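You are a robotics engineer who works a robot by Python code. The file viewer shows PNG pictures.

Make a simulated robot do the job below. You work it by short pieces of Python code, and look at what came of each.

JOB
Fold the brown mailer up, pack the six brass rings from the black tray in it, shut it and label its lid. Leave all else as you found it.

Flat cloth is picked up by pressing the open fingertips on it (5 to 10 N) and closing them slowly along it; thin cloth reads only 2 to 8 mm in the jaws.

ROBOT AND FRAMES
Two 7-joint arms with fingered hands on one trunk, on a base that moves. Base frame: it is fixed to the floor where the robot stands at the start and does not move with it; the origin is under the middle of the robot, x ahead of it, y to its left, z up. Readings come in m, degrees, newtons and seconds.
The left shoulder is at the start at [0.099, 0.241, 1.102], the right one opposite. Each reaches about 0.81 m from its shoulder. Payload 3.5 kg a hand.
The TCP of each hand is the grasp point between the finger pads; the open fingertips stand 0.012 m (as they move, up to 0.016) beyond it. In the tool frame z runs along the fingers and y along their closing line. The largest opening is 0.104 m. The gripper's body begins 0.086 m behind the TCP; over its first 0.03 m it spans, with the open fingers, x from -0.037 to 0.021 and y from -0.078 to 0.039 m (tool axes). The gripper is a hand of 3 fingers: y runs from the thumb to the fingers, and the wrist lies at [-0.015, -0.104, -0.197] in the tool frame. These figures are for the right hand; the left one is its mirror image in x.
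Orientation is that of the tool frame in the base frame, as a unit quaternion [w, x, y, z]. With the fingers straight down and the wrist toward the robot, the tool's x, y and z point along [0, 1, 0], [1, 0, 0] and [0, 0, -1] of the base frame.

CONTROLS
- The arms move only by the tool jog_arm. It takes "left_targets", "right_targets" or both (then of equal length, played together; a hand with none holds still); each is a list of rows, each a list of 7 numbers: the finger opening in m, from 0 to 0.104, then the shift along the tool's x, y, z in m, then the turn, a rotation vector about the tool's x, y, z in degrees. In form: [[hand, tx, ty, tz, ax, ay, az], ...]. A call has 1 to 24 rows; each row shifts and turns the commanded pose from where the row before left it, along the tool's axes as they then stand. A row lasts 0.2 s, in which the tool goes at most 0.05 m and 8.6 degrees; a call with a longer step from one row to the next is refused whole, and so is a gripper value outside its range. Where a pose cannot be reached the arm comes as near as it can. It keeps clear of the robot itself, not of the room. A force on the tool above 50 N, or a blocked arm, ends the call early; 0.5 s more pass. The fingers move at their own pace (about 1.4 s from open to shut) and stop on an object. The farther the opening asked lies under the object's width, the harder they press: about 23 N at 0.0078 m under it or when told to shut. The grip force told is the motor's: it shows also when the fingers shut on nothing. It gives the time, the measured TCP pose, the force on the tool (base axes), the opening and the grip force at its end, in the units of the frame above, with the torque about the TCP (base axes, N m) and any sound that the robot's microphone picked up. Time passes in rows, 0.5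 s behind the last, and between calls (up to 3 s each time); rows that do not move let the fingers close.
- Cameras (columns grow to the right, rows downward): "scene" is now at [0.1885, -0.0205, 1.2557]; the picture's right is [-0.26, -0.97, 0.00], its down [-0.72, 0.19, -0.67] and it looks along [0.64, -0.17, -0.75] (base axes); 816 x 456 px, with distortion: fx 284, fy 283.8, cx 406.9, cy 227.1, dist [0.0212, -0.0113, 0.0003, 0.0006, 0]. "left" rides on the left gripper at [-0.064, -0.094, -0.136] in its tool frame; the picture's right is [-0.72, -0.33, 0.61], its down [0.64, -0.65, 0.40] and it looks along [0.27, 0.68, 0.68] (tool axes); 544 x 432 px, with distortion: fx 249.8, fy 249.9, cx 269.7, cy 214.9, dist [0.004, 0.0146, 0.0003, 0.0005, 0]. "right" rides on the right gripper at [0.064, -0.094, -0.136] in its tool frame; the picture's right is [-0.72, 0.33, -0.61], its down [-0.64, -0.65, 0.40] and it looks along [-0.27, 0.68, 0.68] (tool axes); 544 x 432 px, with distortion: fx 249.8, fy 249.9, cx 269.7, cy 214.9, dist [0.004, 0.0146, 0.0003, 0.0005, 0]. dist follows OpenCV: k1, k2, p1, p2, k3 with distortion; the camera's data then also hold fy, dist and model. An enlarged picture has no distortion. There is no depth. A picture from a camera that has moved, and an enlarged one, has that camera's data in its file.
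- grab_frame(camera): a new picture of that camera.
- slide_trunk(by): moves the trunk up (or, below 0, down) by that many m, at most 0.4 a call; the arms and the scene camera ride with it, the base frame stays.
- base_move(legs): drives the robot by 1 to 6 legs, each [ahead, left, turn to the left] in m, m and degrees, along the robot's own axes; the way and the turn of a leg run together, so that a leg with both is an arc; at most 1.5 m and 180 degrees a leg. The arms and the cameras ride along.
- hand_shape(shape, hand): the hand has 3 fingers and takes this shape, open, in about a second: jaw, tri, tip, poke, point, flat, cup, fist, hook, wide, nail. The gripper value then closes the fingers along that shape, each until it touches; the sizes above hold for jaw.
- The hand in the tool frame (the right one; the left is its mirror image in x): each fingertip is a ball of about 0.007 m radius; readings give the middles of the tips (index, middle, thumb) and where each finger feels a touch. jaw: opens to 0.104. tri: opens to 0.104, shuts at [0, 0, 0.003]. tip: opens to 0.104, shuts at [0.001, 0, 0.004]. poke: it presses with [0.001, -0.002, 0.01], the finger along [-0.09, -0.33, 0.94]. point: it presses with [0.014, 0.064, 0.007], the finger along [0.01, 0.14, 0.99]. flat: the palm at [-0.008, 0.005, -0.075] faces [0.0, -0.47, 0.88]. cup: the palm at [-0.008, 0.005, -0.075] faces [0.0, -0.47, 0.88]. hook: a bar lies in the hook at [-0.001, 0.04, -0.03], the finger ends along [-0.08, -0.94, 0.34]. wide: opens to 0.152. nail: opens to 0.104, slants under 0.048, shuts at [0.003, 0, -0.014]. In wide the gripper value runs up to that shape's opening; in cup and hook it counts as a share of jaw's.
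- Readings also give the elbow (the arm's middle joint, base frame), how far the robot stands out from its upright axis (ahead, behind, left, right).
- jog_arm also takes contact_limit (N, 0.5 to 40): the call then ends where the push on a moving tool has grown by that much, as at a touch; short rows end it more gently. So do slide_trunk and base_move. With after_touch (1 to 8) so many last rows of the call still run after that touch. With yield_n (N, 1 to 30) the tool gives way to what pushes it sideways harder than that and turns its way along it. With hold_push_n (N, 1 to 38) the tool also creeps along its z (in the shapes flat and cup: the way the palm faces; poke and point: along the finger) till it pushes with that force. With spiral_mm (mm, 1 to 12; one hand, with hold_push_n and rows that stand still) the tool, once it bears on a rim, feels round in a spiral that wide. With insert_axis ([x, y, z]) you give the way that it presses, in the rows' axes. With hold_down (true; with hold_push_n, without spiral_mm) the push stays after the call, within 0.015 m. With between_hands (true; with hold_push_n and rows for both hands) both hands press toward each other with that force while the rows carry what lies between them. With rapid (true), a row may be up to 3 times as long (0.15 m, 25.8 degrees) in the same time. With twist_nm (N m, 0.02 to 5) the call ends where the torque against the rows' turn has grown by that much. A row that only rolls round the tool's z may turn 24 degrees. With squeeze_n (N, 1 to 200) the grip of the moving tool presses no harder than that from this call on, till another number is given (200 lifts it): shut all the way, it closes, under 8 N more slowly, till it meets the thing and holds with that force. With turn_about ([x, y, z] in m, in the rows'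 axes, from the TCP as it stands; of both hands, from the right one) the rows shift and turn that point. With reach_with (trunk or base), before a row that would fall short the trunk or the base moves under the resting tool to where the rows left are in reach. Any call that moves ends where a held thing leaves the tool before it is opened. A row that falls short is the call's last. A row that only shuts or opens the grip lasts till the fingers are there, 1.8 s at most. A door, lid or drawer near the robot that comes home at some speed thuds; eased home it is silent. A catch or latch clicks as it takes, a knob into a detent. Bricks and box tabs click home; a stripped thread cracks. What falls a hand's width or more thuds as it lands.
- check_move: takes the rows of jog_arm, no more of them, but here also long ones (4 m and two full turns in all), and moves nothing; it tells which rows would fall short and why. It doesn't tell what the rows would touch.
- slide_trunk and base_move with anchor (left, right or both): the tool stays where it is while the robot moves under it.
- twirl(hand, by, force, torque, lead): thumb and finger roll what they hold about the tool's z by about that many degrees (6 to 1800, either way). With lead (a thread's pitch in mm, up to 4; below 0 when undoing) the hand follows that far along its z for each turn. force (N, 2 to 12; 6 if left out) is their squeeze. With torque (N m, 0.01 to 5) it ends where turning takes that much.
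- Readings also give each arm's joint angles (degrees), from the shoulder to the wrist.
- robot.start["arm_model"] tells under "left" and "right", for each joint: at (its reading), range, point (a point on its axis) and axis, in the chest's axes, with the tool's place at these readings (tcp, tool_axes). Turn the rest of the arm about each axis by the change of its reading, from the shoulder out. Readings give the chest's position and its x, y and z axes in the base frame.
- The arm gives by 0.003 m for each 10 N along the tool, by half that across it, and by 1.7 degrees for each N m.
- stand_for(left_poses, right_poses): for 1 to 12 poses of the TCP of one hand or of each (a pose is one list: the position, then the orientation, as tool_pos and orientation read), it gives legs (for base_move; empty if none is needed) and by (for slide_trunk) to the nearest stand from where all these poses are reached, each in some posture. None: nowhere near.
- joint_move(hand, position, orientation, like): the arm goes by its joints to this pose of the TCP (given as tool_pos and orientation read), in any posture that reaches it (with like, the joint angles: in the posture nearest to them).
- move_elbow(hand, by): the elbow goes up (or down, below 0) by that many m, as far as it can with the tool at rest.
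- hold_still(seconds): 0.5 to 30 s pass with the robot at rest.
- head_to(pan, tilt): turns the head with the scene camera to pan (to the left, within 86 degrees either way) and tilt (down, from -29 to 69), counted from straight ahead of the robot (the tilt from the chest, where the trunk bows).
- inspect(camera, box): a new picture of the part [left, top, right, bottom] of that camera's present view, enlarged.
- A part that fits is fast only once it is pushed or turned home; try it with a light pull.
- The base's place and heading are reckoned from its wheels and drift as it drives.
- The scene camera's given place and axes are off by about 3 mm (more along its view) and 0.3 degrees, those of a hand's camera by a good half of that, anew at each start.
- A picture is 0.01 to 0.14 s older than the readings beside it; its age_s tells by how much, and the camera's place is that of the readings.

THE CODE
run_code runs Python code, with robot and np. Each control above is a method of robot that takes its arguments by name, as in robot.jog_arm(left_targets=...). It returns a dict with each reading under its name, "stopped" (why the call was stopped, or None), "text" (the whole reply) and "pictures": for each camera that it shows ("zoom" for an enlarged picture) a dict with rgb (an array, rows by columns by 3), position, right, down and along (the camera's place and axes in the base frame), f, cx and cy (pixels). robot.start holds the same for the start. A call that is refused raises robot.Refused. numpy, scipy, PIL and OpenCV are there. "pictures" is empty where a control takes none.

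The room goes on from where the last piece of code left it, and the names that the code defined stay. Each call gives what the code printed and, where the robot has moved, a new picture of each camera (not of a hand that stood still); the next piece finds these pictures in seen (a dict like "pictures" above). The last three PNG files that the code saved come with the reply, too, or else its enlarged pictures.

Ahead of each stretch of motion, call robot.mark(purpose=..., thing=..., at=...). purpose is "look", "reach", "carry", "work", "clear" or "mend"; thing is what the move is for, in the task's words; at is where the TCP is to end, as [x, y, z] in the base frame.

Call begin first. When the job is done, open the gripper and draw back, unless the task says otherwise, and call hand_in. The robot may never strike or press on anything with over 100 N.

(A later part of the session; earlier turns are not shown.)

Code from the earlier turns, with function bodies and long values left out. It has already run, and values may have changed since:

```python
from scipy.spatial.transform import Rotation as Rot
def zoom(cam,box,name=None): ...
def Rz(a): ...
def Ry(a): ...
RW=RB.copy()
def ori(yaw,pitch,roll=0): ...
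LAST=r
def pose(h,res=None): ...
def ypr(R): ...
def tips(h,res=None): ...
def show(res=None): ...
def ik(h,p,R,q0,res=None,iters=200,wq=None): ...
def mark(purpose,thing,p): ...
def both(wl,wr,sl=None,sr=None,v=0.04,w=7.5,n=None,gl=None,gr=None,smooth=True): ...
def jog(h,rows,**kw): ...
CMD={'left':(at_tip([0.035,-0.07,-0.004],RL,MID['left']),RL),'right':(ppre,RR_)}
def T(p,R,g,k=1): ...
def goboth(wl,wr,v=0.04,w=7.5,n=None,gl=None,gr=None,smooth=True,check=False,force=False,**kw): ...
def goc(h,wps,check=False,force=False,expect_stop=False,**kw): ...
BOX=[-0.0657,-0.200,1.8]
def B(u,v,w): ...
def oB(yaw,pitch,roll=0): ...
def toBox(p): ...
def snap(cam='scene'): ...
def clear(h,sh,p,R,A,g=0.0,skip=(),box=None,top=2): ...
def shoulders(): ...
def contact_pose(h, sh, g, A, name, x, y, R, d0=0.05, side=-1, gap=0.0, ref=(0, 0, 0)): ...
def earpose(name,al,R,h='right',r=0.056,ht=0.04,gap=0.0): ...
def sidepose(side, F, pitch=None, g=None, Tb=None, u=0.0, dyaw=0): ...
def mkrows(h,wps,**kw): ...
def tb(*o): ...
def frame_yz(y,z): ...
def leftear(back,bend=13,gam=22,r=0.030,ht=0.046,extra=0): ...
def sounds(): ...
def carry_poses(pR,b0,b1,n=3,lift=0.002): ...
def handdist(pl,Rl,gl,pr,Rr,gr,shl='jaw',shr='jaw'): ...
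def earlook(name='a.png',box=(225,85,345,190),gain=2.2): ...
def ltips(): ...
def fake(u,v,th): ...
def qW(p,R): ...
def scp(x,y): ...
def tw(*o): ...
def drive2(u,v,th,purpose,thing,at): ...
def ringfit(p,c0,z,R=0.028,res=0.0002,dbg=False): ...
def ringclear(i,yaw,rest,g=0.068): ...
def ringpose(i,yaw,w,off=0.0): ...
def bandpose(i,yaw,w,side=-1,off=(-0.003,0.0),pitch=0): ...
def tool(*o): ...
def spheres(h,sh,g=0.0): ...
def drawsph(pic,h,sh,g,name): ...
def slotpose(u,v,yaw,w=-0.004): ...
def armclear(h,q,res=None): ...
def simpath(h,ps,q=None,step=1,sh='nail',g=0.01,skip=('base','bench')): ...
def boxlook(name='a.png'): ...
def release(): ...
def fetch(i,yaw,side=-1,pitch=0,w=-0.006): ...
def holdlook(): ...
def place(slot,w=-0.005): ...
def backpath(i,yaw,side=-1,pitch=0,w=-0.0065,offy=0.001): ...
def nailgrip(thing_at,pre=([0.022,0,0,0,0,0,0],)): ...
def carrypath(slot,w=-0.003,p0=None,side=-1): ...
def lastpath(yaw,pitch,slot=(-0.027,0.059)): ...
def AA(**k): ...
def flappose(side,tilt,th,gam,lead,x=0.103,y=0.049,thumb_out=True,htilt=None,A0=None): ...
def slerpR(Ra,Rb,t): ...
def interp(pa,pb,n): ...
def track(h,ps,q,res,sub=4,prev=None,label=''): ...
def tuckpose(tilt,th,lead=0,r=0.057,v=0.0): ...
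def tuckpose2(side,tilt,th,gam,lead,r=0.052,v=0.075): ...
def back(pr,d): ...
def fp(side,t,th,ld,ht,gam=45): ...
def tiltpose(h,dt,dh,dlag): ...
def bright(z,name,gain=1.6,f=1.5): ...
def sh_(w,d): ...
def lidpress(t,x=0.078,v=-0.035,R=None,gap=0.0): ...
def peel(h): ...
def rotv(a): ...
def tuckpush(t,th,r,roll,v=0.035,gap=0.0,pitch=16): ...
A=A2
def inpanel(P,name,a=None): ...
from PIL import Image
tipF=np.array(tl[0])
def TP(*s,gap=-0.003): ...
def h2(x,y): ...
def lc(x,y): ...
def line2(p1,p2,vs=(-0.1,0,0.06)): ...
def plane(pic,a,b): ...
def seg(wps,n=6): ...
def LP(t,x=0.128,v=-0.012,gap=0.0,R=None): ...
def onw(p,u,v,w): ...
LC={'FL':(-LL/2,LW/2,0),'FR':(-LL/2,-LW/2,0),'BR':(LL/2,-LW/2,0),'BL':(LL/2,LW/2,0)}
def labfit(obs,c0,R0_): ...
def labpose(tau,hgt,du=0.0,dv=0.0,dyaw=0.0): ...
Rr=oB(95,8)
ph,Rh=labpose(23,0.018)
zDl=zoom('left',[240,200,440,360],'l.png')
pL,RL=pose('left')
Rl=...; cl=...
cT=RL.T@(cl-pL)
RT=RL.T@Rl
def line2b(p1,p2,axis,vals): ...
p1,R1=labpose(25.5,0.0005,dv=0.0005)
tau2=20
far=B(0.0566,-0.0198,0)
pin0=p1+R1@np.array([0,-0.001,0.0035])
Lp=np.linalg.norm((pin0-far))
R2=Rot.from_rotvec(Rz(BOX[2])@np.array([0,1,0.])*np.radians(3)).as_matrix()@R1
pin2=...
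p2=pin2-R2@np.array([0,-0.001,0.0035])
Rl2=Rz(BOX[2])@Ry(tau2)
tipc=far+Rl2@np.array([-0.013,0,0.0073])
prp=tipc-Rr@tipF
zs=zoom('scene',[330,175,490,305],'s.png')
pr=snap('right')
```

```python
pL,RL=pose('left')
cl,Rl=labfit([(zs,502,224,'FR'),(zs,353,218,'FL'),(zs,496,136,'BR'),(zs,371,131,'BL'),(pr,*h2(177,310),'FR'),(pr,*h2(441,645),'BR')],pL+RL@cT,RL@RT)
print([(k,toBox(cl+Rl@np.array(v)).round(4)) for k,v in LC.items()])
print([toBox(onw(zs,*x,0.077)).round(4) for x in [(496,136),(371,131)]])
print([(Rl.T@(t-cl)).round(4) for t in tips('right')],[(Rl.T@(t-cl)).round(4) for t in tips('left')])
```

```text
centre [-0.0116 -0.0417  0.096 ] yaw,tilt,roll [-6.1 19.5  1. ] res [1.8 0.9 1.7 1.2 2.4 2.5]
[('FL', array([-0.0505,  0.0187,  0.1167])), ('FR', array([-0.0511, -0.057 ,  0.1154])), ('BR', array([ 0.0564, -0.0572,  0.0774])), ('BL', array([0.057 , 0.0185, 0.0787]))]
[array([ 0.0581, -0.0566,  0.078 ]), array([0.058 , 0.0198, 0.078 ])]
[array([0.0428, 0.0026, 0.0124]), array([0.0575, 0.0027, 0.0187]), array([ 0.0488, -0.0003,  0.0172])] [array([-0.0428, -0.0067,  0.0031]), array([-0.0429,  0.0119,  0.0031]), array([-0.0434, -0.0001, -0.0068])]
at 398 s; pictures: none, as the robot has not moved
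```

```python
mark('work','pin the label on the lid',prp)
res=jog('right',[[0,0,0,0.003,0,0,0]]+[[0,0,0,0,0,0,0]]*3,hold_push_n=3,hold_down=True)
show(); print([(Rl.T@(t-cl)).round(4) for t in tips('right')])
```

```text
t 398.6 stopped None []
left p [-0.0555 -0.037   0.1104] ypr [-5.7 71.9  2.7] F [-0.1 -1.   0.1] w 0.0003 14.0 jaw q [11.1, 2.0, -51.2, 104.2, 84.0, 46.2, -96.8]
   tips [[-0.0515, -0.044, 0.1122], [-0.0494, -0.0258, 0.1124], [-0.0545, -0.0378, 0.103]] [('left_mean force', [0.32, 0.16, 0.07]), ('left_touch', [[-0.0066, -0.0011, 0.0043], [0.0122, -0.0022, 0.0039], [-0.0008, -0.0016, 0.0029]])]
right p [ 0.0405 -0.0465  0.0909] ypr [88.7  8.2 -0.3] F [ 0.8 -0.6  2.6] w 0.0001 23.0 jaw q [91.2, 13.6, -91.7, 47.3, -49.7, 63.4, 110.2]
   tips [[0.0348, -0.0438, 0.0873], [0.0506, -0.0456, 0.0884], [0.0416, -0.0475, 0.0899]] [('right_mean force', [-0.19, 0.41, 0.9])]
[array([0.0466, 0.003 , 0.0071]), array([0.0613, 0.003 , 0.0135]), array([0.0525, 0.0001, 0.012 ])]
at 399 s; pictures: scene, right
```

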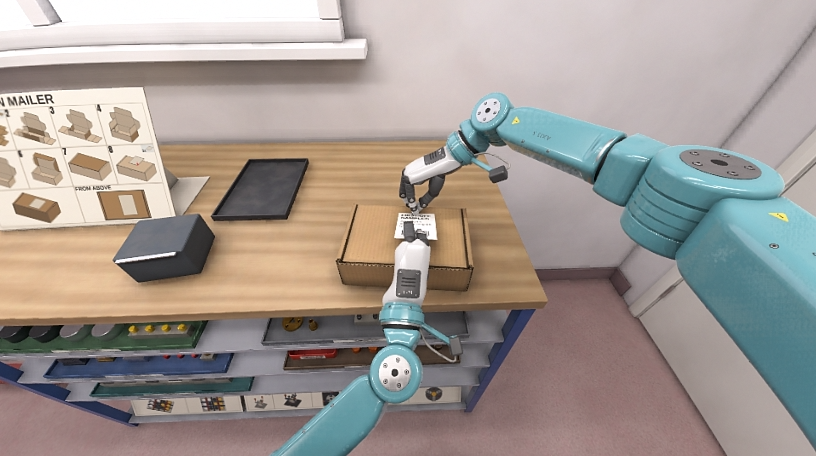

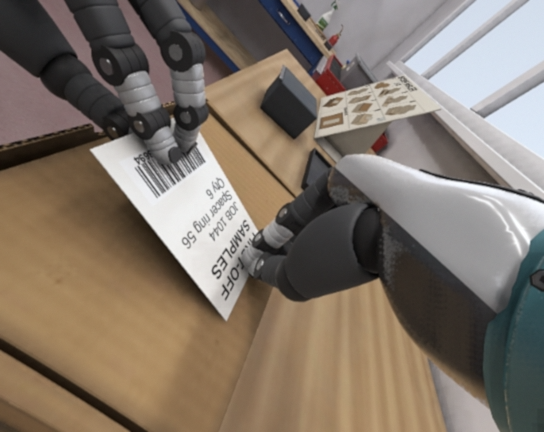

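```python
CMD['left']=pose('left'); pL,RL=CMD['left']; eu=Rz(BOX[2])@np.array([1,0,0.])
pend=pL-eu*0.12+[0,0.06,0.02]
mark('clear','label',pend)
r1,_=mkrows('left',[T(pL-eu*0.024,RL,0.008)],start=CMD['left'],v=0.008,g0=0.008,smooth=False)
r2,_=mkrows('left',[T(pL-eu*0.06+[0,0.005,0.004],RL,0.02),T(pend,RL,0.05)],start=(pL-eu*0.024,RL),v=0.025,g0=0.008)
rows=[[0.008,0,0,0,0,0,0]]+r1+r2; print(np.round(rows,4))
print(robot.check_move(left_targets=rows)['text'][:100])
res=jog('left',rows); CMD['left']=pose('left')
show()
zs=zoom('scene',[330,175,490,305],'s.png'); pr=snap('right'); Image.fromarray(pr['rgb']).resize((1088,864),Image.BICUBIC).save('r.png')
```

```text
[[ 0.008   0.      0.      0.      0.      0.      0.    ]
 [ 0.008   0.     -0.0025 -0.0076  0.      0.      0.    ]
 [ 0.008   0.     -0.0025 -0.0076  0.      0.      0.    ]
 [ 0.008   0.     -0.0025 -0.0076  0.      0.      0.    ]
 [ 0.016   0.0026 -0.0056 -0.0248  0.      0.      0.    ]
 [ 0.0243  0.0067 -0.004  -0.0216  0.      0.      0.    ]
 [ 0.0329  0.0121 -0.003  -0.0203  0.      0.      0.    ]
 [ 0.0414  0.0174 -0.002  -0.0189  0.      0.      0.    ]
 [ 0.05    0.0223 -0.0008 -0.0167  0.      0.      0.    ]]
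left hand would fall short: row 7, 8, 9 (row 7: the arm would meet the robot's body; short by 0.022 
t 401.3 stopped None ["left hand out of reach, approached as far as the arm can: row 7 (row 7: the arm would meet the robot's body; short by 0.022 m and 0.0 degrees)"]
left p [-0.1256 -0.0199  0.1161] ypr [-5.6 71.8  2.7] F [-0.5  0.5 -0.8] w 0.0326 0.1 jaw q [2.0, 7.5, -56.8, 116.1, 80.5, 50.4, -100.4]
   tips [[-0.1158, -0.0278, 0.1362], [-0.1134, -0.0103, 0.1374], [-0.1302, -0.0185, 0.0922]] []
right p [ 0.0405 -0.0466  0.0863] ypr [88.8  8.2 -0.3] F [-0.4 -0.2  1.3] w 0.0001 22.8 jaw q [90.7, 13.5, -91.8, 47.1, -49.8, 63.1, 109.8]
   tips [[0.0348, -0.0439, 0.0827], [0.0506, -0.0457, 0.0838], [0.0416, -0.0476, 0.0853]] []
at 401 s; pictures: scene, right, left, s.png, r.png
```

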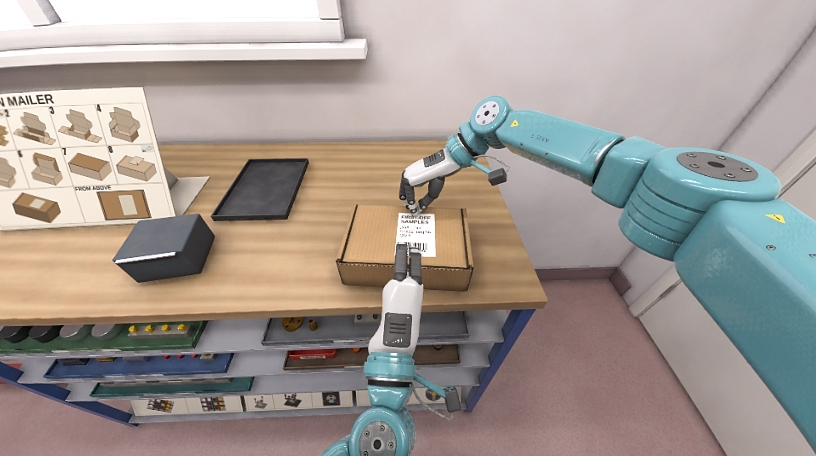

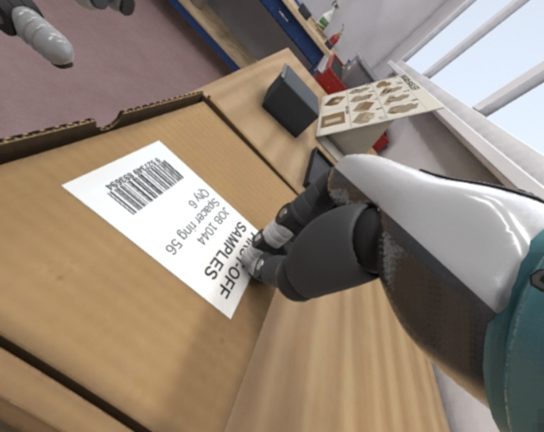

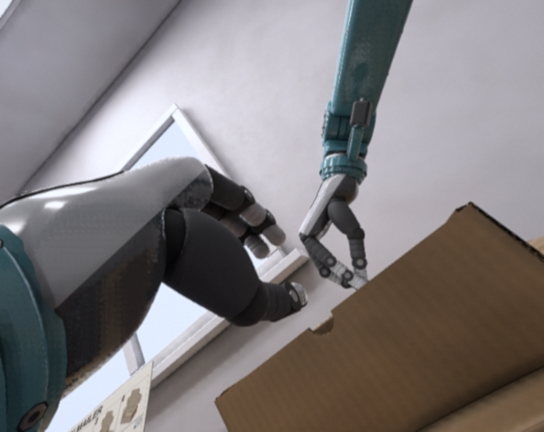

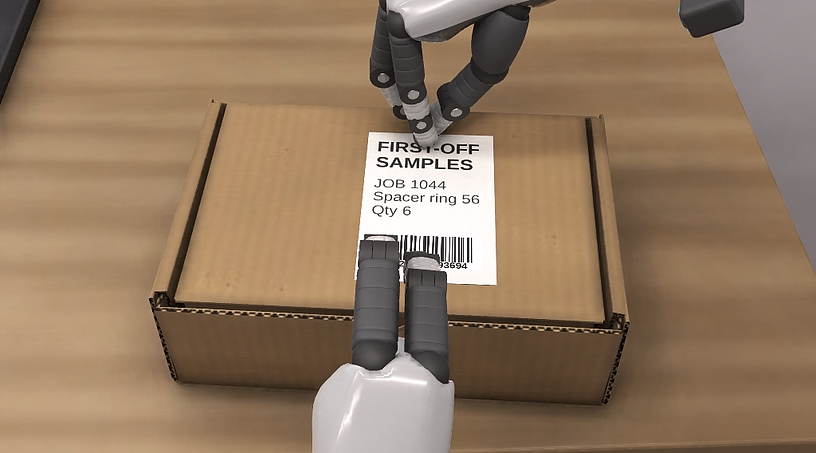

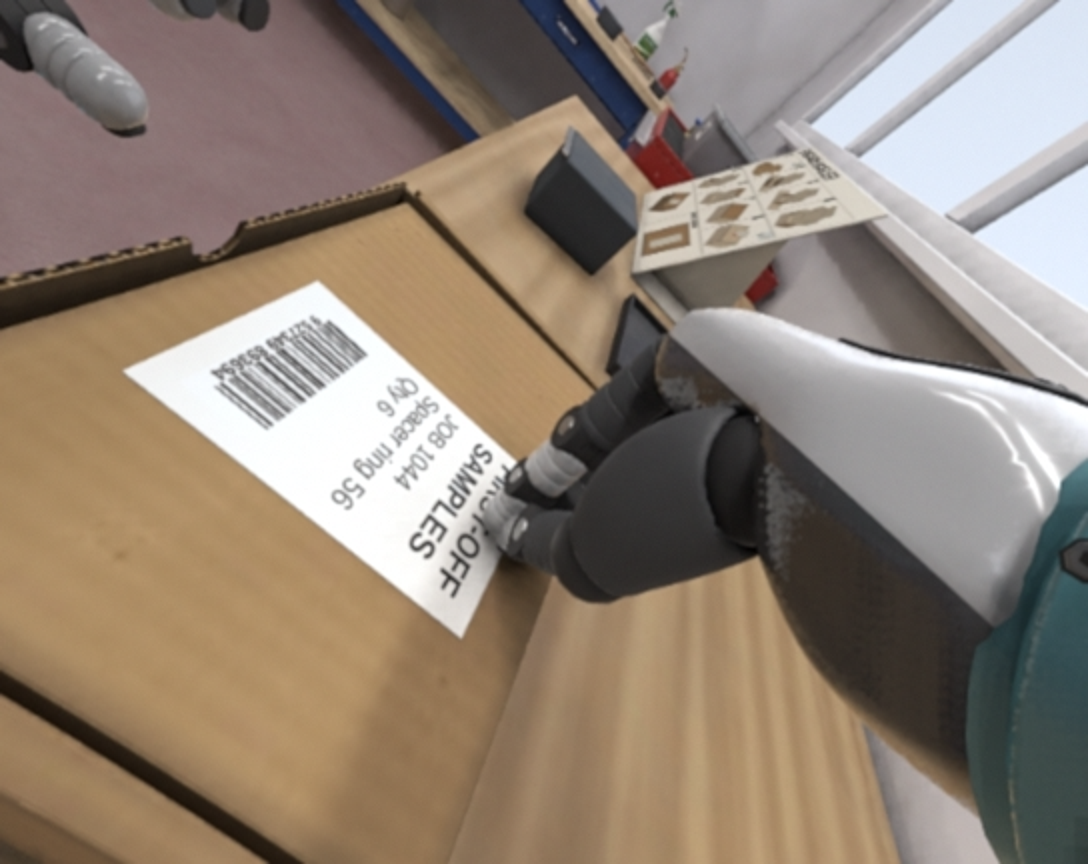

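```python
print([toBox(onw(zs,*x,w)).round(4) for x,w in [((369,132),0.0757),((493,136),0.0757),((496,285),0.0728)]])
def lidw(u): return 0.0757+(u-0.049)*(0.0757-0.0724)/(0.049+0.060)
RsL=oB(-40,45); tipsL=np.array([[-0.006,0.002,0.0042],[0.010,0.001,0.003],[0.001,-0.0022,0.0015]])
cs=B(-0.035,0.078,0); low=(tipsL@RsL.T)[:,2].min(); cs[2]=lidw(-0.035)+0.0072-low
print(cs,clear('left','jaw',cs,RsL,A,0,top=3))
Rw=oB(92,1.5)
def rw(u,v=-0.019,dz=0.0):
    p=B(u,v,0); p[2]=lidw(u)+0.0112+dz; return p
CMD['left']=pose('left'); CMD['right']=pose('right'); pL,RL=CMD['left']; pr0,Rr0=CMD['right']
WL=[T(np.array([-0.095,0.035,0.118]),slerpR(RL,RsL,0.6),0.012),T(cs+[0,0,0.010],RsL,0),T(cs+[0,0,-0.002],RsL,0)]
WR=[T(pr0+[-0.008,0,0.007],slerpR(Rr0,Rw,0.3),0),T(rw(0.003,dz=0.006),Rw,0),T(rw(0,dz=0.001),Rw,0)]
a_,b_,pa,pb=both(WL,WR,sl=CMD['left'],sr=CMD['right'],v=0.015,w=6,n=None,gl=0.0326,gr=0,smooth=True)
print(len(a_)); print(robot.check_move(left_targets=a_[:24],right_targets=b_[:24])['text'][:200])
for x,y,r_ in zip(pa,pb,a_): print(x[0].round(3),y[0].round(4),round(r_[0],3),handdist(*x,r_[0],*y,0),clear('left','jaw',*x,A,r_[0],top=1))
for u in (-0.045,0,0.042): print(handdist(cs,RsL,0,rw(u),Rw,0.04), ik('right',rw(u),Rw,LAST['right_joint angles'])[:2])
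```

```text
[array([0.0586, 0.021 , 0.0767]), array([ 0.0596, -0.055 ,  0.0767]), array([-0.0548, -0.056 ,  0.0738])]
[-0.0392  0.059   0.083 ] [(-7, 'lid', 'thumb'), (8, 'dL', 'thumb'), (9, 't1L', 'thumb')]
10
every row is in reach
left fingertips at the last pose, as now bent (base frame): [[0.647, -0.311, 1.001], [0.661, -0.301, 1.002], [0.632, -0.28, 0.969]]
right fingertips at the last pose, as now bent
[-0.122 -0.006  0.117] [ 0.0361 -0.0466  0.0914] 0.028 (121, 'mid', 'idx') [(31, 'front', 'thumb')]
[-0.116  0.007  0.118] [ 0.0312 -0.0466  0.0933] 0.024 (113, 'mid', 'idx') [(29, 'front', 'thumb')]
[-0.109  0.019  0.118] [ 0.0254 -0.0463  0.0933] 0.02 (104, 'mid', 'idx') [(27, 'front', 'thumb')]
[-0.102  0.029  0.118] [ 0.0188 -0.0456  0.0932] 0.015 (95, 'mid', 'idx') [(24, 'front', 'thumb')]
[-0.093  0.037  0.118] [ 0.012  -0.0448  0.093 ] 0.011 (85, 'mid', 'idx') [(23, 'front', 'thumb')]
[-0.079  0.044  0.116] [ 0.0052 -0.0438  0.0928] 0.011 (71, 'idx', 'idx') [(20, 'front', 'thumb')]
[-0.062  0.051  0.111] [-0.0012 -0.0429  0.0925] 0.006 (60, 'idx', 'idx') [(19, 'front', 'thumb')]
[-0.047  0.056  0.103] [-0.0069 -0.042   0.0921] 0.0 (55, 'idx', 'idx') [(14, 'lid', 'thumb')]
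[-0.039  0.059  0.095] [-0.0114 -0.0415  0.0915] 0.0 (52, 'idx', 'idx') [(5, 'lid', 'thumb')]
[-0.039  0.059  0.081] [-0.0145 -0.0411  0.0864] 0.0 (52, 'idx', 'idx') [(-9, 'lid', 'thumb')]
(33, 'idx', 'mid') (array([  99.6266,   26.609 , -103.9257,   87.9802,  -62.2321,   45.2668,  140.0545]), np.float64(8.234695808889023e-05))
(46, 'idx', 'idx') (array([  96.8149,   21.7488, -100.2842,   73.1879,  -57.83  ,   51.9548,  130.5684]), np.float64(6.762305042350029e-07))
(72, 'mid', 'idx') (array([ 94.6189,  14.8699, -97.1812,  55.4461, -54.4118,  59.3343, 121.0581]), np.float64(2.758517195891737e-06))
at 401 s; pictures: scene
```

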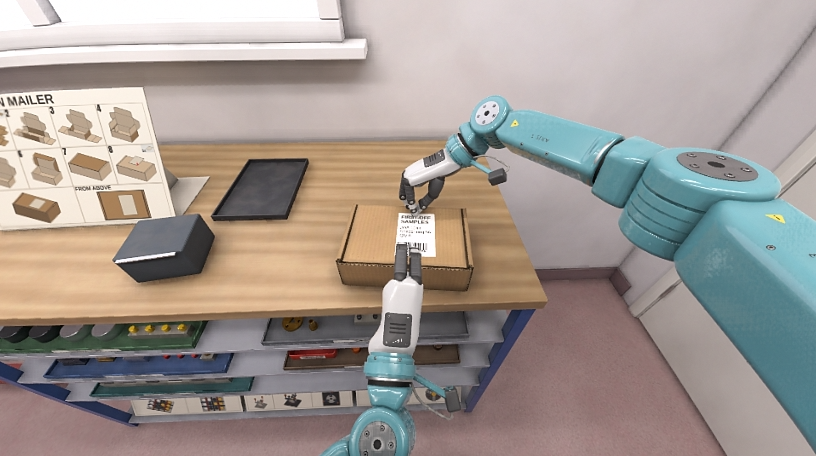

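```python
RsL=oB(-28,27)
cs=B(-0.035,0.082,0); low=(tipsL@RsL.T)[:,2].min(); cs[2]=lidw(-0.035)+0.0072-low
print(cs,clear('left','jaw',cs,RsL,A,0,top=3))
WL=[T(np.array([-0.095,0.035,0.120]),slerpR(RL,RsL,0.55),0.012),T(cs+[0,0,0.010],RsL,0),T(cs+[0,0,-0.0015],RsL,0)]
a_,b_,pa,pb=both(WL,WR,sl=CMD['left'],sr=CMD['right'],v=0.015,w=6,n=None,gl=0.0326,gr=0,smooth=True)
print(len(a_)); txt=robot.check_move(left_targets=a_[:24],right_targets=b_[:24])['text']; print(txt[:100])
print([handdist(*x,r_[0],*y,0)[0] for x,y,r_ in zip(pa,pb,a_)],[handdist(cs,RsL,0,rw(u),Rw,0.04) for u in (-0.045,0,0.042)])
print(simpath('left',pa,step=3,sh='jaw',g=0))
assert txt.startswith('every') and min(handdist(cs,RsL,0,rw(u),Rw,0.04)[0] for u in (-0.045,-0.02,0,0.042))>20
mark('reach','label and lid, to press the label down',rw(0))
res=goboth(WL,WR,v=0.015,w=6,gl=0.0326,gr=0)
show()
mark('work','press the label on',rw(0))
res=jog('right',[[0,0,0,0,0,0,0]]*5,hold_push_n=9)
show()
zs=zoom('scene',[330,175,490,305],'s.png'); pr=snap('right'); Image.fromarray(pr['rgb']).resize((1088,864),Image.BICUBIC).save('r.png')
```

```text
[-0.0387  0.063   0.0832] [(-5, 'lid', 'thumb'), (13, 'dL', 'thumb'), (14, 'tuck', 'thumb')]
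11
left hand would fall short: row 7, 8, 9, 10 (row 7: joint 5 at its end (1 is at the shoulder); short
[121, 113, 105, 96, 88, 76, 65, 54, 48, 45, 45] [(30, 'idx', 'mid'), (40, 'idx', 'idx'), (64, 'idx', 'idx')]
0 [-0.122 -0.007  0.118] [   0.    9.  -53.  123.   92.   45. -110.] 0.0 [-0.49  0.27  0.02] [(185, 'bench'), (202, 'front')] [(36, 'front', 'thumb')]
3 [-0.104  0.025  0.12 ] [   7.   18.  -46.  136.  138.   50. -138.] 0.0 [-0.45  0.31  0.03] [(192, 'front'), (194, 'bench')] [(32, 'front', 'thumb')]
6 [-0.073  0.049  0.116] [  90.   43. -114.  136.  164.   72.  -80.] 0.002 [-0.23  0.42  0.29] [(168, 'front'), (168, 'sL')] [(26, 'front', 'thumb')]
9 [-0.039  0.063  0.095] [ 122.   31. -147.  125.  164.   47.  -47.] 0.01 [-0.22  0.37  0.42] [(139, 'sL'), (140, 'front')] [(6, 'lid', 'thumb')]
10 [-0.039  0.063  0.082] [ 120.   31. -147.  124.  164.   47.  -47.] 0.007 [-0.22  0.37  0.41] [(131, 'sL'), (132, 'front')] [(-7, 'lid', 'thumb')]
[ 120.0136   30.5327 -147.      123.8473  164.       47.0868  -46.5592]
Traceback (most recent call last):
  File "code222", line 10, in <module>
    assert txt.startswith('every') and min(handdist(cs,RsL,0,rw(u),Rw,0.04)[0] for u in (-0.045,-0.02,0,0.042))>20
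           ^^^^^^^^^^^^^^^^^^^^^^^^^^^^^^^^^^^^^^^^^^^^^^^^^^^^^^^^^^^^^^^^^^^^^^^^^^^^^^^^^^^^^^^^^^^^^^^^^^^^^^^
AssertionError
at 401 s; pictures: scene
```

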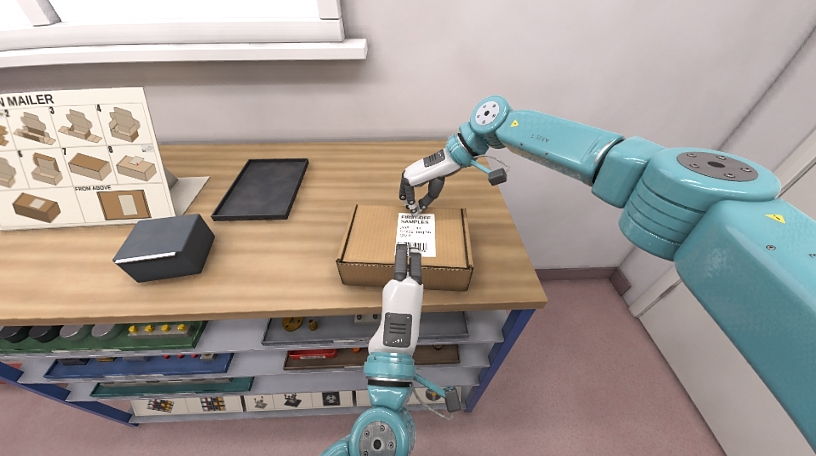

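```python
for yw,pt in [(-40,45),(-45,40),(-55,40),(-50,36),(-35,42)]:
    RsL=oB(yw,pt); cs=B(-0.035,0.084,0); low=(tipsL@RsL.T)[:,2].min(); cs[2]=lidw(-0.035)+0.0072-low
    WL=[T(np.array([-0.095,0.035,0.120]),slerpR(RL,RsL,0.55),0.012),T(cs+[0,0,0.012],RsL,0),T(cs+[0,0,0.0],RsL,0)]
    a_,b_,pa,pb=both(WL,WR,sl=CMD['left'],sr=CMD['right'],v=0.015,w=6,n=None,gl=0.0326,gr=0,smooth=True)
    txt=robot.check_move(left_targets=a_[:24],right_targets=b_[:24])['text']
    q=LAST['left_joint angles']
    for x in pa: q,e,el=ik('left',*x,q)
    print(yw,pt,len(a_),txt[:60],q.round(0),[handdist(cs,RsL,0,rw(u),Rw,0.04)[0] for u in (-0.045,-0.02,0,0.042)])
```

```text
-40 45 10 every row is in reach
left fingertips at the last pose, as n [  47.   54.  -68.  118.  162.   16. -103.] [39, 45, 51, 76]
-45 40 11 every row is in reach
left fingertips at the last pose, as n [ 68.  56. -88. 116. 162.  13. -93.] [38, 44, 50, 73]
-55 40 12 every row is in reach
left fingertips at the last pose, as n [ 70.  56. -87. 109. 163.  -4. -95.] [39, 45, 51, 72]
-50 36 11 every row is in reach
left fingertips at the last pose, as n [  82.   55. -101.  113.  163.    7.  -87.] [36, 42, 48, 70]
-35 42 10 every row is in reach
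left fingertips at the last pose, as n [ 56.  54. -78. 121. 162.  28. -98.] [38, 44, 49, 74]
at 401 s; pictures: scene
```

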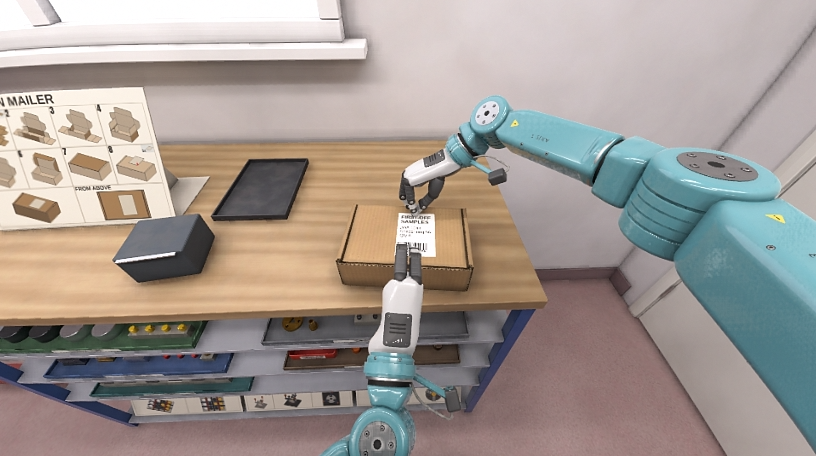

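```python
for yw,pt,ro in [(-10,55,0),(-20,55,0),(0,50,0),(-20,55,20),(-20,55,-20),(-30,50,-20),(-30,50,20),(-10,50,-15),(-10,50,15)]:
    RsL=oB(yw,pt,ro); cs=B(-0.035,0.084,0); cs[2]=0.087
    q=LAST['left_joint angles']
    for x in interp((pL,RL),(cs,RsL),8): q,e,el=ik('left',*x,q)
    print(yw,pt,ro,q.round(0),el.round(2),clear('left','jaw',cs,RsL,A,0,top=3),handdist(cs,RsL,0,rw(-0.045),Rw,0.04))
```

```text
-10 55 0 [  12.   25.  -40.  123.  135.   39. -118.] [-0.42  0.35  0.05] [(-4, 'lid', 'thumb'), (4, 'front', 'thumb'), (4, 'tuck', 'thumb')] (38, 'idx', 'mid')
-20 55 0 [  16.   35.  -42.  123.  142.   31. -113.] [-0.4   0.39  0.08] [(-4, 'lid', 'thumb'), (4, 'front', 'thumb'), (4, 'tuck', 'thumb')] (39, 'idx', 'mid')
0 50 0 [   9.   13.  -38.  124.  135.   50. -130.] [-0.43  0.29  0.03] [(-3, 'lid', 'thumb'), (5, 'tuck', 'thumb'), (7, 'front', 'thumb')] (36, 'idx', 'mid')
-20 55 20 [  19.   36.  -46.  123.  141.   34. -131.] [-0.39  0.39  0.08] [(-4, 'lid', 'thumb'), (4, 'front', 'thumb'), (4, 'tuck', 'thumb')] (30, 'idx', 'mid')
-20 55 -20 [ 14.  33. -38. 121. 143.  28. -95.] [-0.41  0.39  0.07] [(-4, 'lid', 'thumb'), (4, 'tuck', 'thumb'), (5, 'front', 'thumb')] (46, 'idx', 'mid')
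-30 50 -20 [  24.   44.  -44.  119.  163.   19. -100.] [-0.38  0.43  0.11] [(-2, 'lid', 'thumb'), (8, 'dL', 'thumb'), (8, 'tuck', 'thumb')] (45, 'idx', 'mid')
-30 50 20 [  28.   44.  -52.  124.  155.   29. -132.] [-0.36  0.43  0.12] [(-3, 'lid', 'thumb'), (7, 'dL', 'thumb'), (8, 'front', 'thumb')] (31, 'idx', 'mid')
-10 50 -15 [  12.   26.  -38.  125.  148.   42. -112.] [-0.42  0.35  0.05] [(-3, 'lid', 'thumb'), (6, 'tuck', 'thumb'), (7, 'front', 'thumb')] (44, 'idx', 'mid')
-10 50 15 [  15.   24.  -42.  125.  144.   48. -141.] [-0.41  0.34  0.05] [(-3, 'lid', 'thumb'), (6, 'tuck', 'thumb'), (7, 'front', 'thumb')] (28, 'idx', 'mid')
at 401 s; pictures: none, as the robot has not moved
```

```python
RsL=oB(-15,53,-10); cs=B(-0.025,0.084,0); cs[2]=0.0865; print(clear('left','jaw',cs,RsL,A,0,top=3))
WL=[T(np.array([-0.092,0.035,0.120]),slerpR(RL,RsL,0.55),0.012),T(cs+[0,0,0.012],RsL,0),T(cs+[0,0,0.003],RsL,0)]
a_,b_,pa,pb=both(WL,WR,sl=CMD['left'],sr=CMD['right'],v=0.016,w=6,n=None,gl=0.0326,gr=0,smooth=True)
txt=robot.check_move(left_targets=a_[:24],right_targets=b_[:24])['text']; print(len(a_),txt[:60])
print([handdist(*x,r_[0],*y,0)[0] for x,y,r_ in zip(pa,pb,a_)],[clear('left','jaw',*x,A,r_[0],top=1)[0][0] for x,r_ in zip(pa,a_)])
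assert txt.startswith('every')
mark('reach','label and lid, to press the label down',rw(0))
res=goboth(WL,WR,v=0.016,w=6,gl=0.0326,gr=0)
show()
mark('work','press the label on',rw(0))
res=jog('right',[[0,0,0,0,0,0,0]]*5,hold_push_n=9)
show()
zs=zoom('scene',[330,175,490,305],'s.png'); pr=snap('right'); Image.fromarray(pr['rgb']).resize((1088,864),Image.BICUBIC).save('r.png')
```

```text
[(-4, 'lid', 'thumb'), (8, 'tuck', 'thumb'), (9, 'front', 'thumb')]
10 every row is in reach
left fingertips at the last pose, as n
[120, 110, 101, 91, 78, 67, 57, 55, 56, 56] [30, 28, 25, 24, 22, 21, 20, 17, 11, -1]
t 403.8 stopped None []
left p [-0.0301  0.0641  0.0893] ypr [-20.9  53.4  -9.8] F [0.2 0.5 0.1] w 0.0 13.9 jaw q [15.8, 30.3, -40.2, 122.8, 145.4, 36.3, -110.0]
   tips [[-0.0274, 0.0565, 0.0895], [-0.0228, 0.0734, 0.0862], [-0.031, 0.065, 0.0833]] []
right p [-0.0158 -0.0406  0.0857] ypr [86.3  1.6  0.3] F [ 0.3 -0.2  0.5] w 0.0001 23.0 jaw q [96.7, 21.8, -100.0, 73.5, -57.9, 52.1, 130.6]
   tips [[-0.0215, -0.038, 0.0819], [-0.0057, -0.0404, 0.083], [-0.0148, -0.0418, 0.0848]] []
t 405.0 stopped None []
left p [-0.0303  0.064   0.0897] ypr [-20.9  53.4  -9.8] F [-0.3 -0.3 -0.1] w 0.0 14.1 jaw q [15.8, 30.3, -40.2, 122.7, 145.3, 36.3, -110.0]
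   tips [[-0.0276, 0.0564, 0.0899], [-0.023, 0.0716, 0.0867], [-0.0315, 0.0644, 0.0855]] [('left_mean force', [0.12, -0.04, 0.27])]
right p [-0.0167 -0.0401  0.0833] ypr [86.1  2.  -0. ] F [-0.8 -1.7  9. ] w 0.0001 23.0 jaw q [96.4, 21.8, -99.9, 73.3, -57.9, 51.9, 130.4]
   tips [[-0.0223, -0.0375, 0.0795], [-0.0066, -0.0399, 0.0806], [-0.0157, -0.0413, 0.0824]] [('right_mean force', [-0.83, -1.27, 7.12])]
at 405 s; pictures: scene, right, left, s.png, r.png
```

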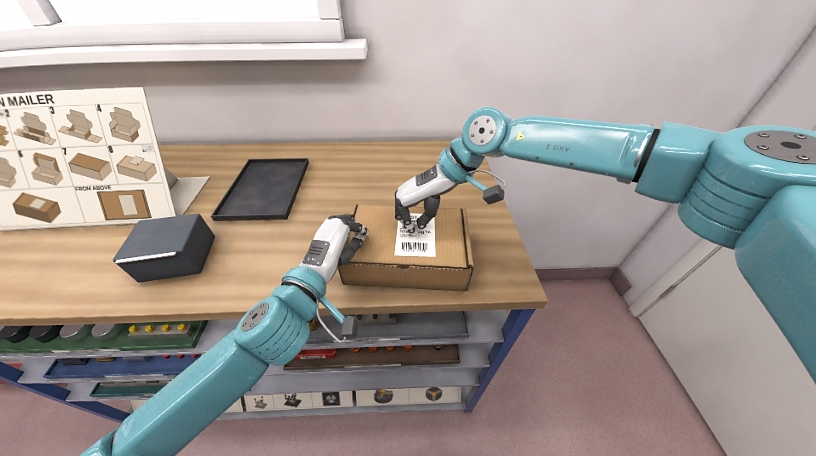

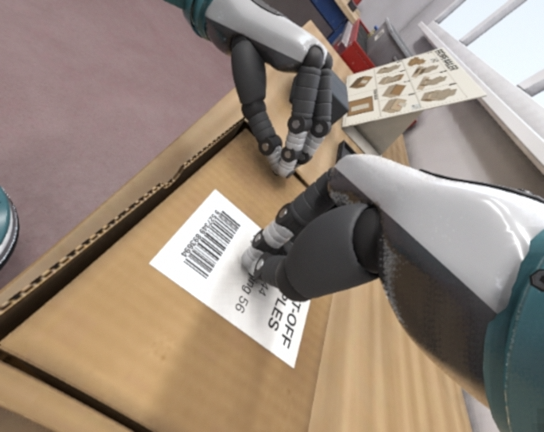

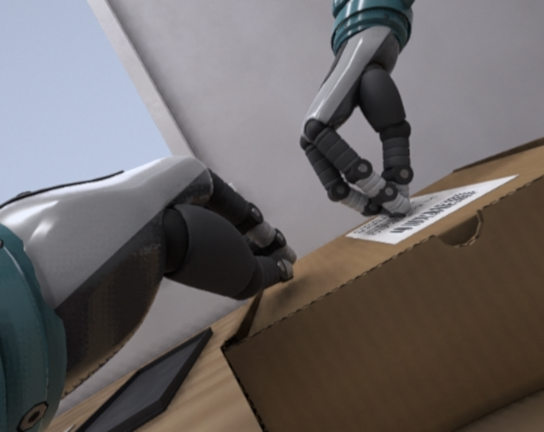

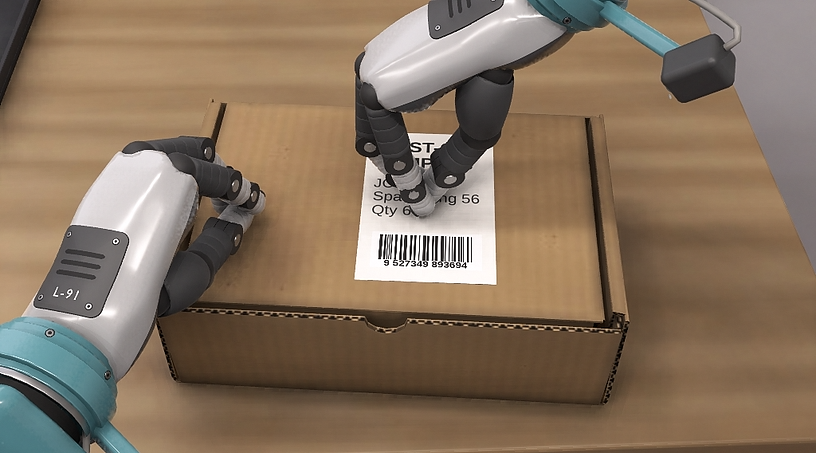

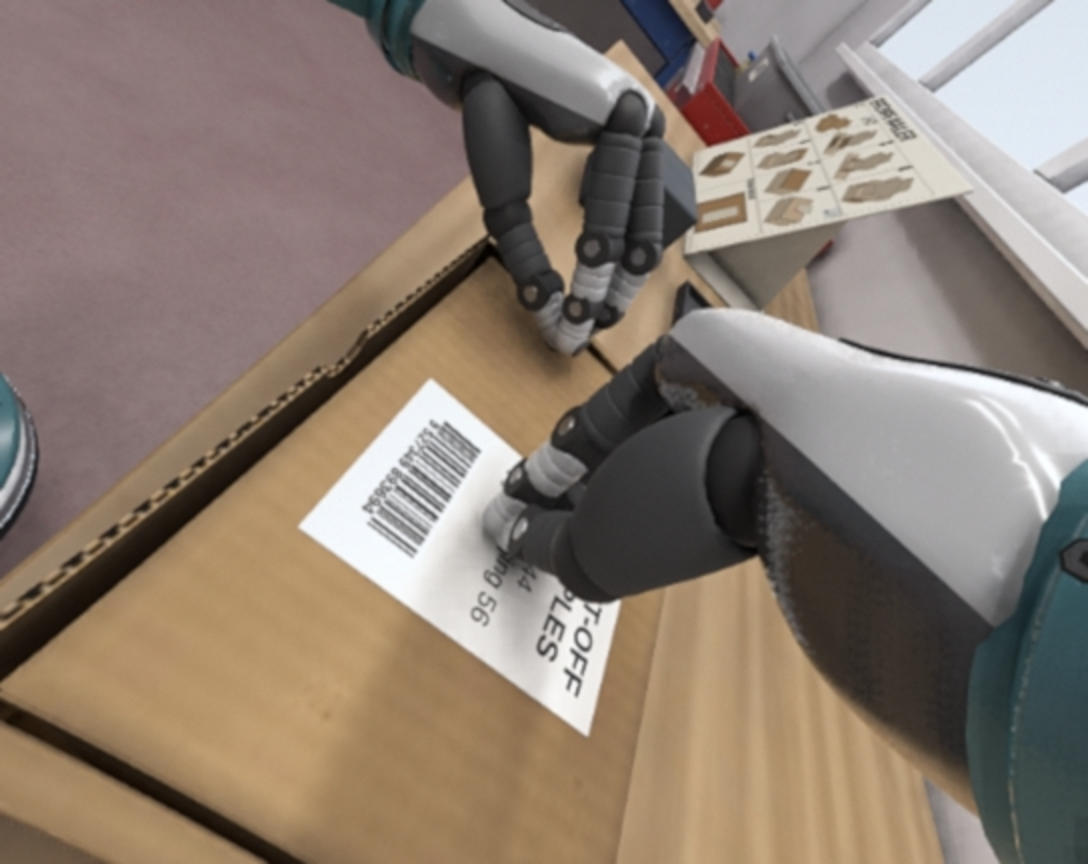

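```python
CMD['left']=pose('left'); pL,RL=CMD['left']
mark('work','steady the mailer',pL+[0,0,-0.007])
res=goc('left',[T(pL+[0,0,-0.0075],RL,0)],v=0.004)
show()
FzL=(np.array(res['left_wrist_force'])@RW)[2]
if FzL<4:
    res=goc('left',[T(CMD['left'][0]+[0,0,-0.003],RL,0)],v=0.004); show()
pr0,Rr0=pose('right'); d=Rr0.T@(rw(-0.044)-rw(toBox(pr0)[0]))
mark('work','rub the label down',rw(-0.044))
res=jog('right',[[0,*(d/5),0,0,0]]*5,hold_push_n=6)
show()
zs=zoom('scene',[330,175,490,305],'s.png')
```

```text
t 405.7 stopped None []
left p [-0.029   0.0633  0.0846] ypr [-20.8  53.5  -9.7] F [ 0.4 -0.   0.3] w 0.0 13.9 jaw q [15.2, 29.8, -40.0, 121.5, 143.9, 35.2, -109.1]
   tips [[-0.0263, 0.0556, 0.0848], [-0.0217, 0.0709, 0.0817], [-0.0302, 0.0637, 0.0804]] []
right p [-0.0167 -0.0401  0.0833] ypr [86.1  2.  -0. ] F [-1.2 -2.3  9.4] w 0.0001 23.2 jaw q [96.5, 21.8, -99.9, 73.3, -57.9, 51.9, 130.4]
   tips [[-0.0223, -0.0375, 0.0795], [-0.0066, -0.0399, 0.0806], [-0.0157, -0.0413, 0.0824]] []
t 406.3 stopped None []
left p [-0.0295  0.0644  0.0832] ypr [-20.9  53.5  -9.7] F [-0.2 -0.2  4.2] w 0.0 14.5 jaw q [14.5, 29.3, -39.3, 121.5, 143.8, 34.4, -109.8]
   tips [[-0.0261, 0.0571, 0.0851], [-0.0231, 0.0723, 0.0811], [-0.0293, 0.0645, 0.08]] []
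right p [-0.0167 -0.04    0.0832] ypr [86.1  2.  -0. ] F [-1.2 -2.   8.9] w 0.0001 23.3 jaw q [96.6, 21.8, -99.9, 73.4, -57.9, 51.9, 130.5]
   tips [[-0.0224, -0.0374, 0.0794], [-0.0066, -0.0398, 0.0805], [-0.0157, -0.0412, 0.0823]] []
t 407.9 stopped None []
left p [-0.0295  0.0645  0.0831] ypr [-21.   53.3  -9.7] F [-1.3 -0.3  5. ] w 0.0 14.4 jaw q [14.4, 29.3, -39.3, 121.6, 143.8, 34.4, -109.8]
   tips [[-0.0261, 0.0572, 0.085], [-0.0231, 0.0724, 0.081], [-0.0293, 0.0646, 0.0799]] []
right p [-0.0562 -0.0353  0.0841] ypr [86.1  1.8 -0. ] F [ 0.3 -0.8  4.8] w 0.0001 22.7 jaw q [99.1, 26.2, -103.1, 87.0, -62.1, 45.8, 139.3]
   tips [[-0.0619, -0.0326, 0.0803], [-0.0461, -0.0351, 0.0814], [-0.0552, -0.0364, 0.0832]] []
at 408 s; pictures: scene, right, left, s.png
```

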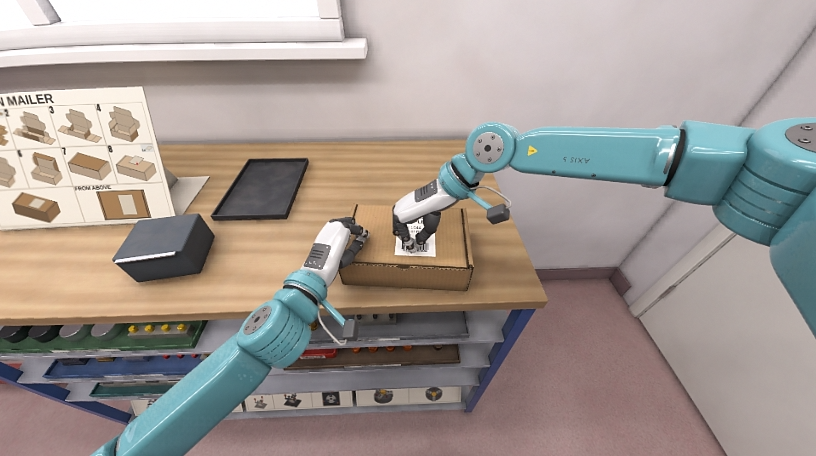

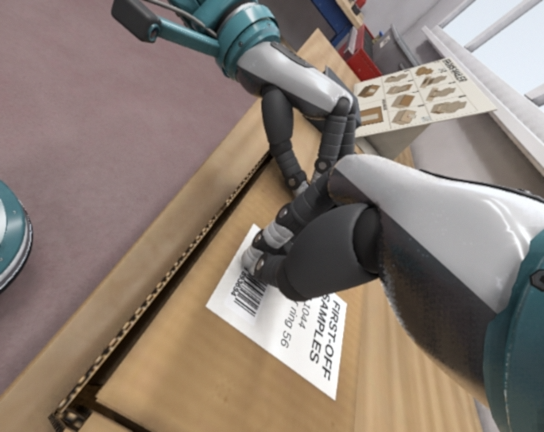

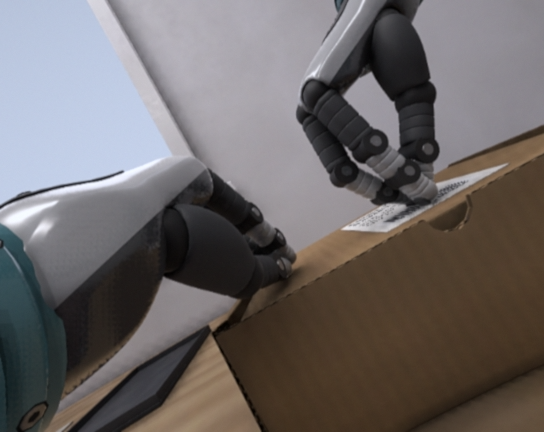

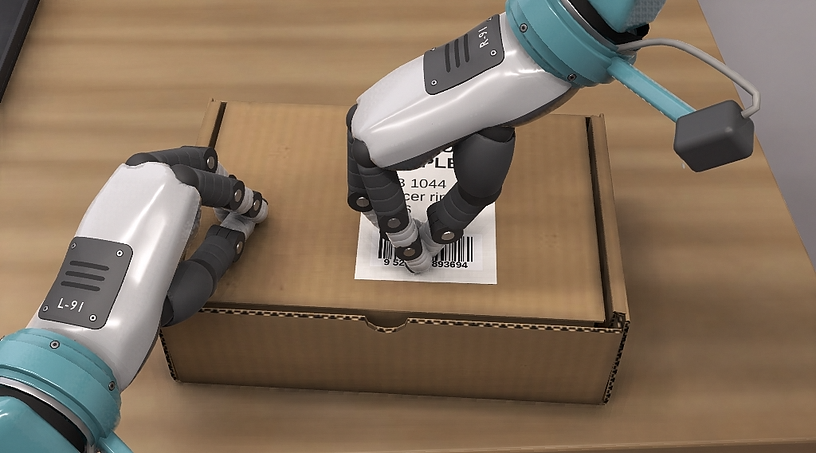

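```python
pr0,Rr0=pose('right'); d=Rr0.T@(rw(0.043)-rw(toBox(pr0)[0])); d[2]=0
mark('work','rub the label down',rw(0.043))
rows=[[0.02,0,0,0,0,0,0],[0.04,0,0,0,0,0,0]]+[[0.04,*(d/8),0,0,0]]*8
res=jog('right',rows,hold_push_n=8)
show(); print([toBox(t).round(4) for t in tips('right')])
zs=zoom('scene',[330,175,490,305],'s.png')
```

```text
t 413.0 stopped None []
left p [-0.0297  0.0645  0.0828] ypr [-20.8  53.5  -9.7] F [1.5 0.4 4.2] w 0.0 13.9 jaw q [14.4, 29.2, -39.3, 121.4, 143.7, 34.3, -109.7]
   tips [[-0.0263, 0.0572, 0.0847], [-0.0233, 0.0724, 0.0807], [-0.0295, 0.0646, 0.0796]] []
right p [ 0.0253 -0.0437  0.0861] ypr [86.1  1.3  0.4] F [-4.6 -0.   9.6] w 0.0379 0.0 jaw q [94.7, 14.5, -96.9, 55.3, -54.6, 59.9, 121.7]
   tips [[0.021, -0.017, 0.0822], [0.0376, -0.0176, 0.0833], [0.0239, -0.0695, 0.0831]] [('right_touch', [None, None, [0.0043, -0.0291, 0.0121]])]
[array([0.0328, 0.0087, 0.0832]), array([0.0494, 0.0099, 0.0843]), array([ 0.0411, -0.0432,  0.0841])]
at 413 s; pictures: scene, right, s.png
```

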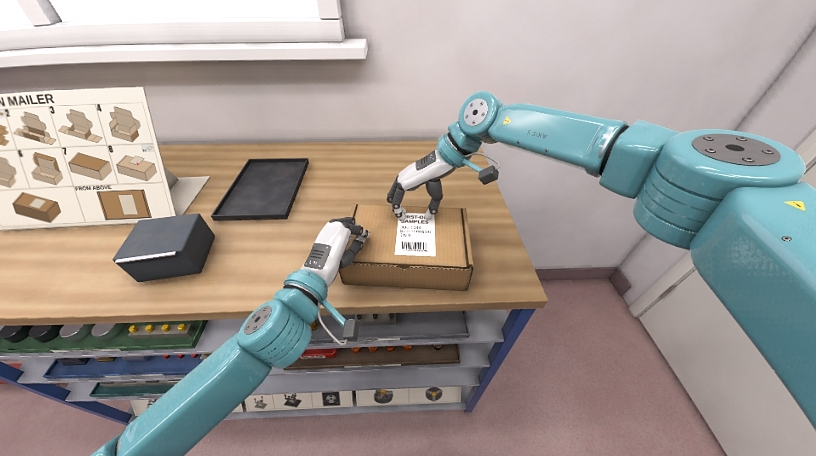

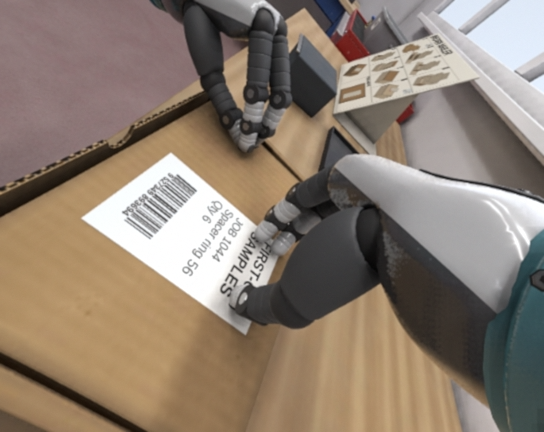

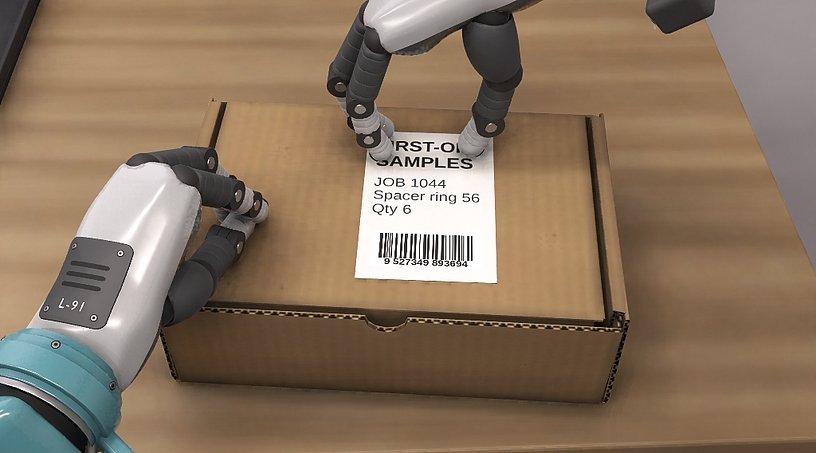

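```python
pr0,Rr0=pose('right'); d=Rr0.T@(rw(0.014)-rw(toBox(pr0)[0])); d[2]=0
mark('work','rub the label down',rw(0.014))
rows=[[0.024,*(d*0.1),0,0,0],[0.008,*(d*0.1),0,0,0],[0.004,*(d*0.25),0,0,0],[0.004,*(d*0.25),0,0,0],[0.004,*(d*0.3),0,0,0]]
res=jog('right',rows,hold_push_n=7)
show()
CMD['left']=pose('left'); CMD['right']=pose('right'); pL,RL=CMD['left']; pr0,Rr0=CMD['right']
WL=[T(pL+[-0.003,0.003,0.03],RL,0.0),T(pL+[-0.05,0.09,0.075],ori(-12,60,-4),0.04),T(np.array([-0.15,0.26,0.17]),ori(-2,68,0),0.08)]
WR=[T(pr0+[0,0,0.03],Rr0,0.004),T(pr0+[-0.05,-0.06,0.085],ori(86,10),0.04),T(np.array([-0.13,-0.19,0.19]),ori(84,18),0.08)]
a_,b_,pa,pb=both(WL,WR,sl=CMD['left'],sr=CMD['right'],v=0.028,w=6,n=None,gl=0,gr=0.004,smooth=True)
txt=robot.check_move(left_targets=a_[:24],right_targets=b_[:24])['text']; print(len(a_),txt[:200])
print([clear('left','jaw',*x,A,r_[0],top=1)[0][0] for x,r_ in zip(pa,a_)],[clear('right','jaw',*x,A,r_[0],top=1)[0][0] for x,r_ in zip(pb,b_)])
if txt.startswith('every'):
    mark('clear','mailer',WR[-1][0])
    res=goboth(WL,WR,v=0.028,w=6,gl=0,gr=0.004,squeeze_n=200); show()
zs=zoom('scene',[330,190,490,305],'s.png')
```

```text
t 414.5 stopped None []
left p [-0.0295  0.0645  0.0828] ypr [-21.   53.5  -9.8] F [-1.   0.6  4.8] w 0.0 14.3 jaw q [14.4, 29.3, -39.3, 121.6, 143.9, 34.5, -109.8]
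   tips [[-0.0261, 0.0572, 0.0847], [-0.0231, 0.0724, 0.0807], [-0.0293, 0.0646, 0.0796]] []
right p [ 0.0012 -0.0414  0.0833] ypr [86.2  1.5  0.2] F [ 1.  -0.6  0.4] w 0.0082 14.1 jaw q [95.7, 19.3, -98.6, 66.9, -56.8, 54.9, 127.2]
   tips [[-0.0053, -0.037, 0.0818], [0.0131, -0.0355, 0.0817], [0.0004, -0.0455, 0.0829]] []
10 left hand would fall short: row 7, 8, 9, 10 (row 7: joint 4 at its end (1 is at the shoulder); short by 0.026 m and 3.0 degrees; the last pose is in reach with the trunk moved by 0.05 m; with reach_wi
[20, 33, 39, 48, 62, 80, 101, 124, 127, 126] [23, 41, 57, 70, 76, 81, 90, 102, 113, 117]
at 414 s; pictures: scene, right, s.png
```

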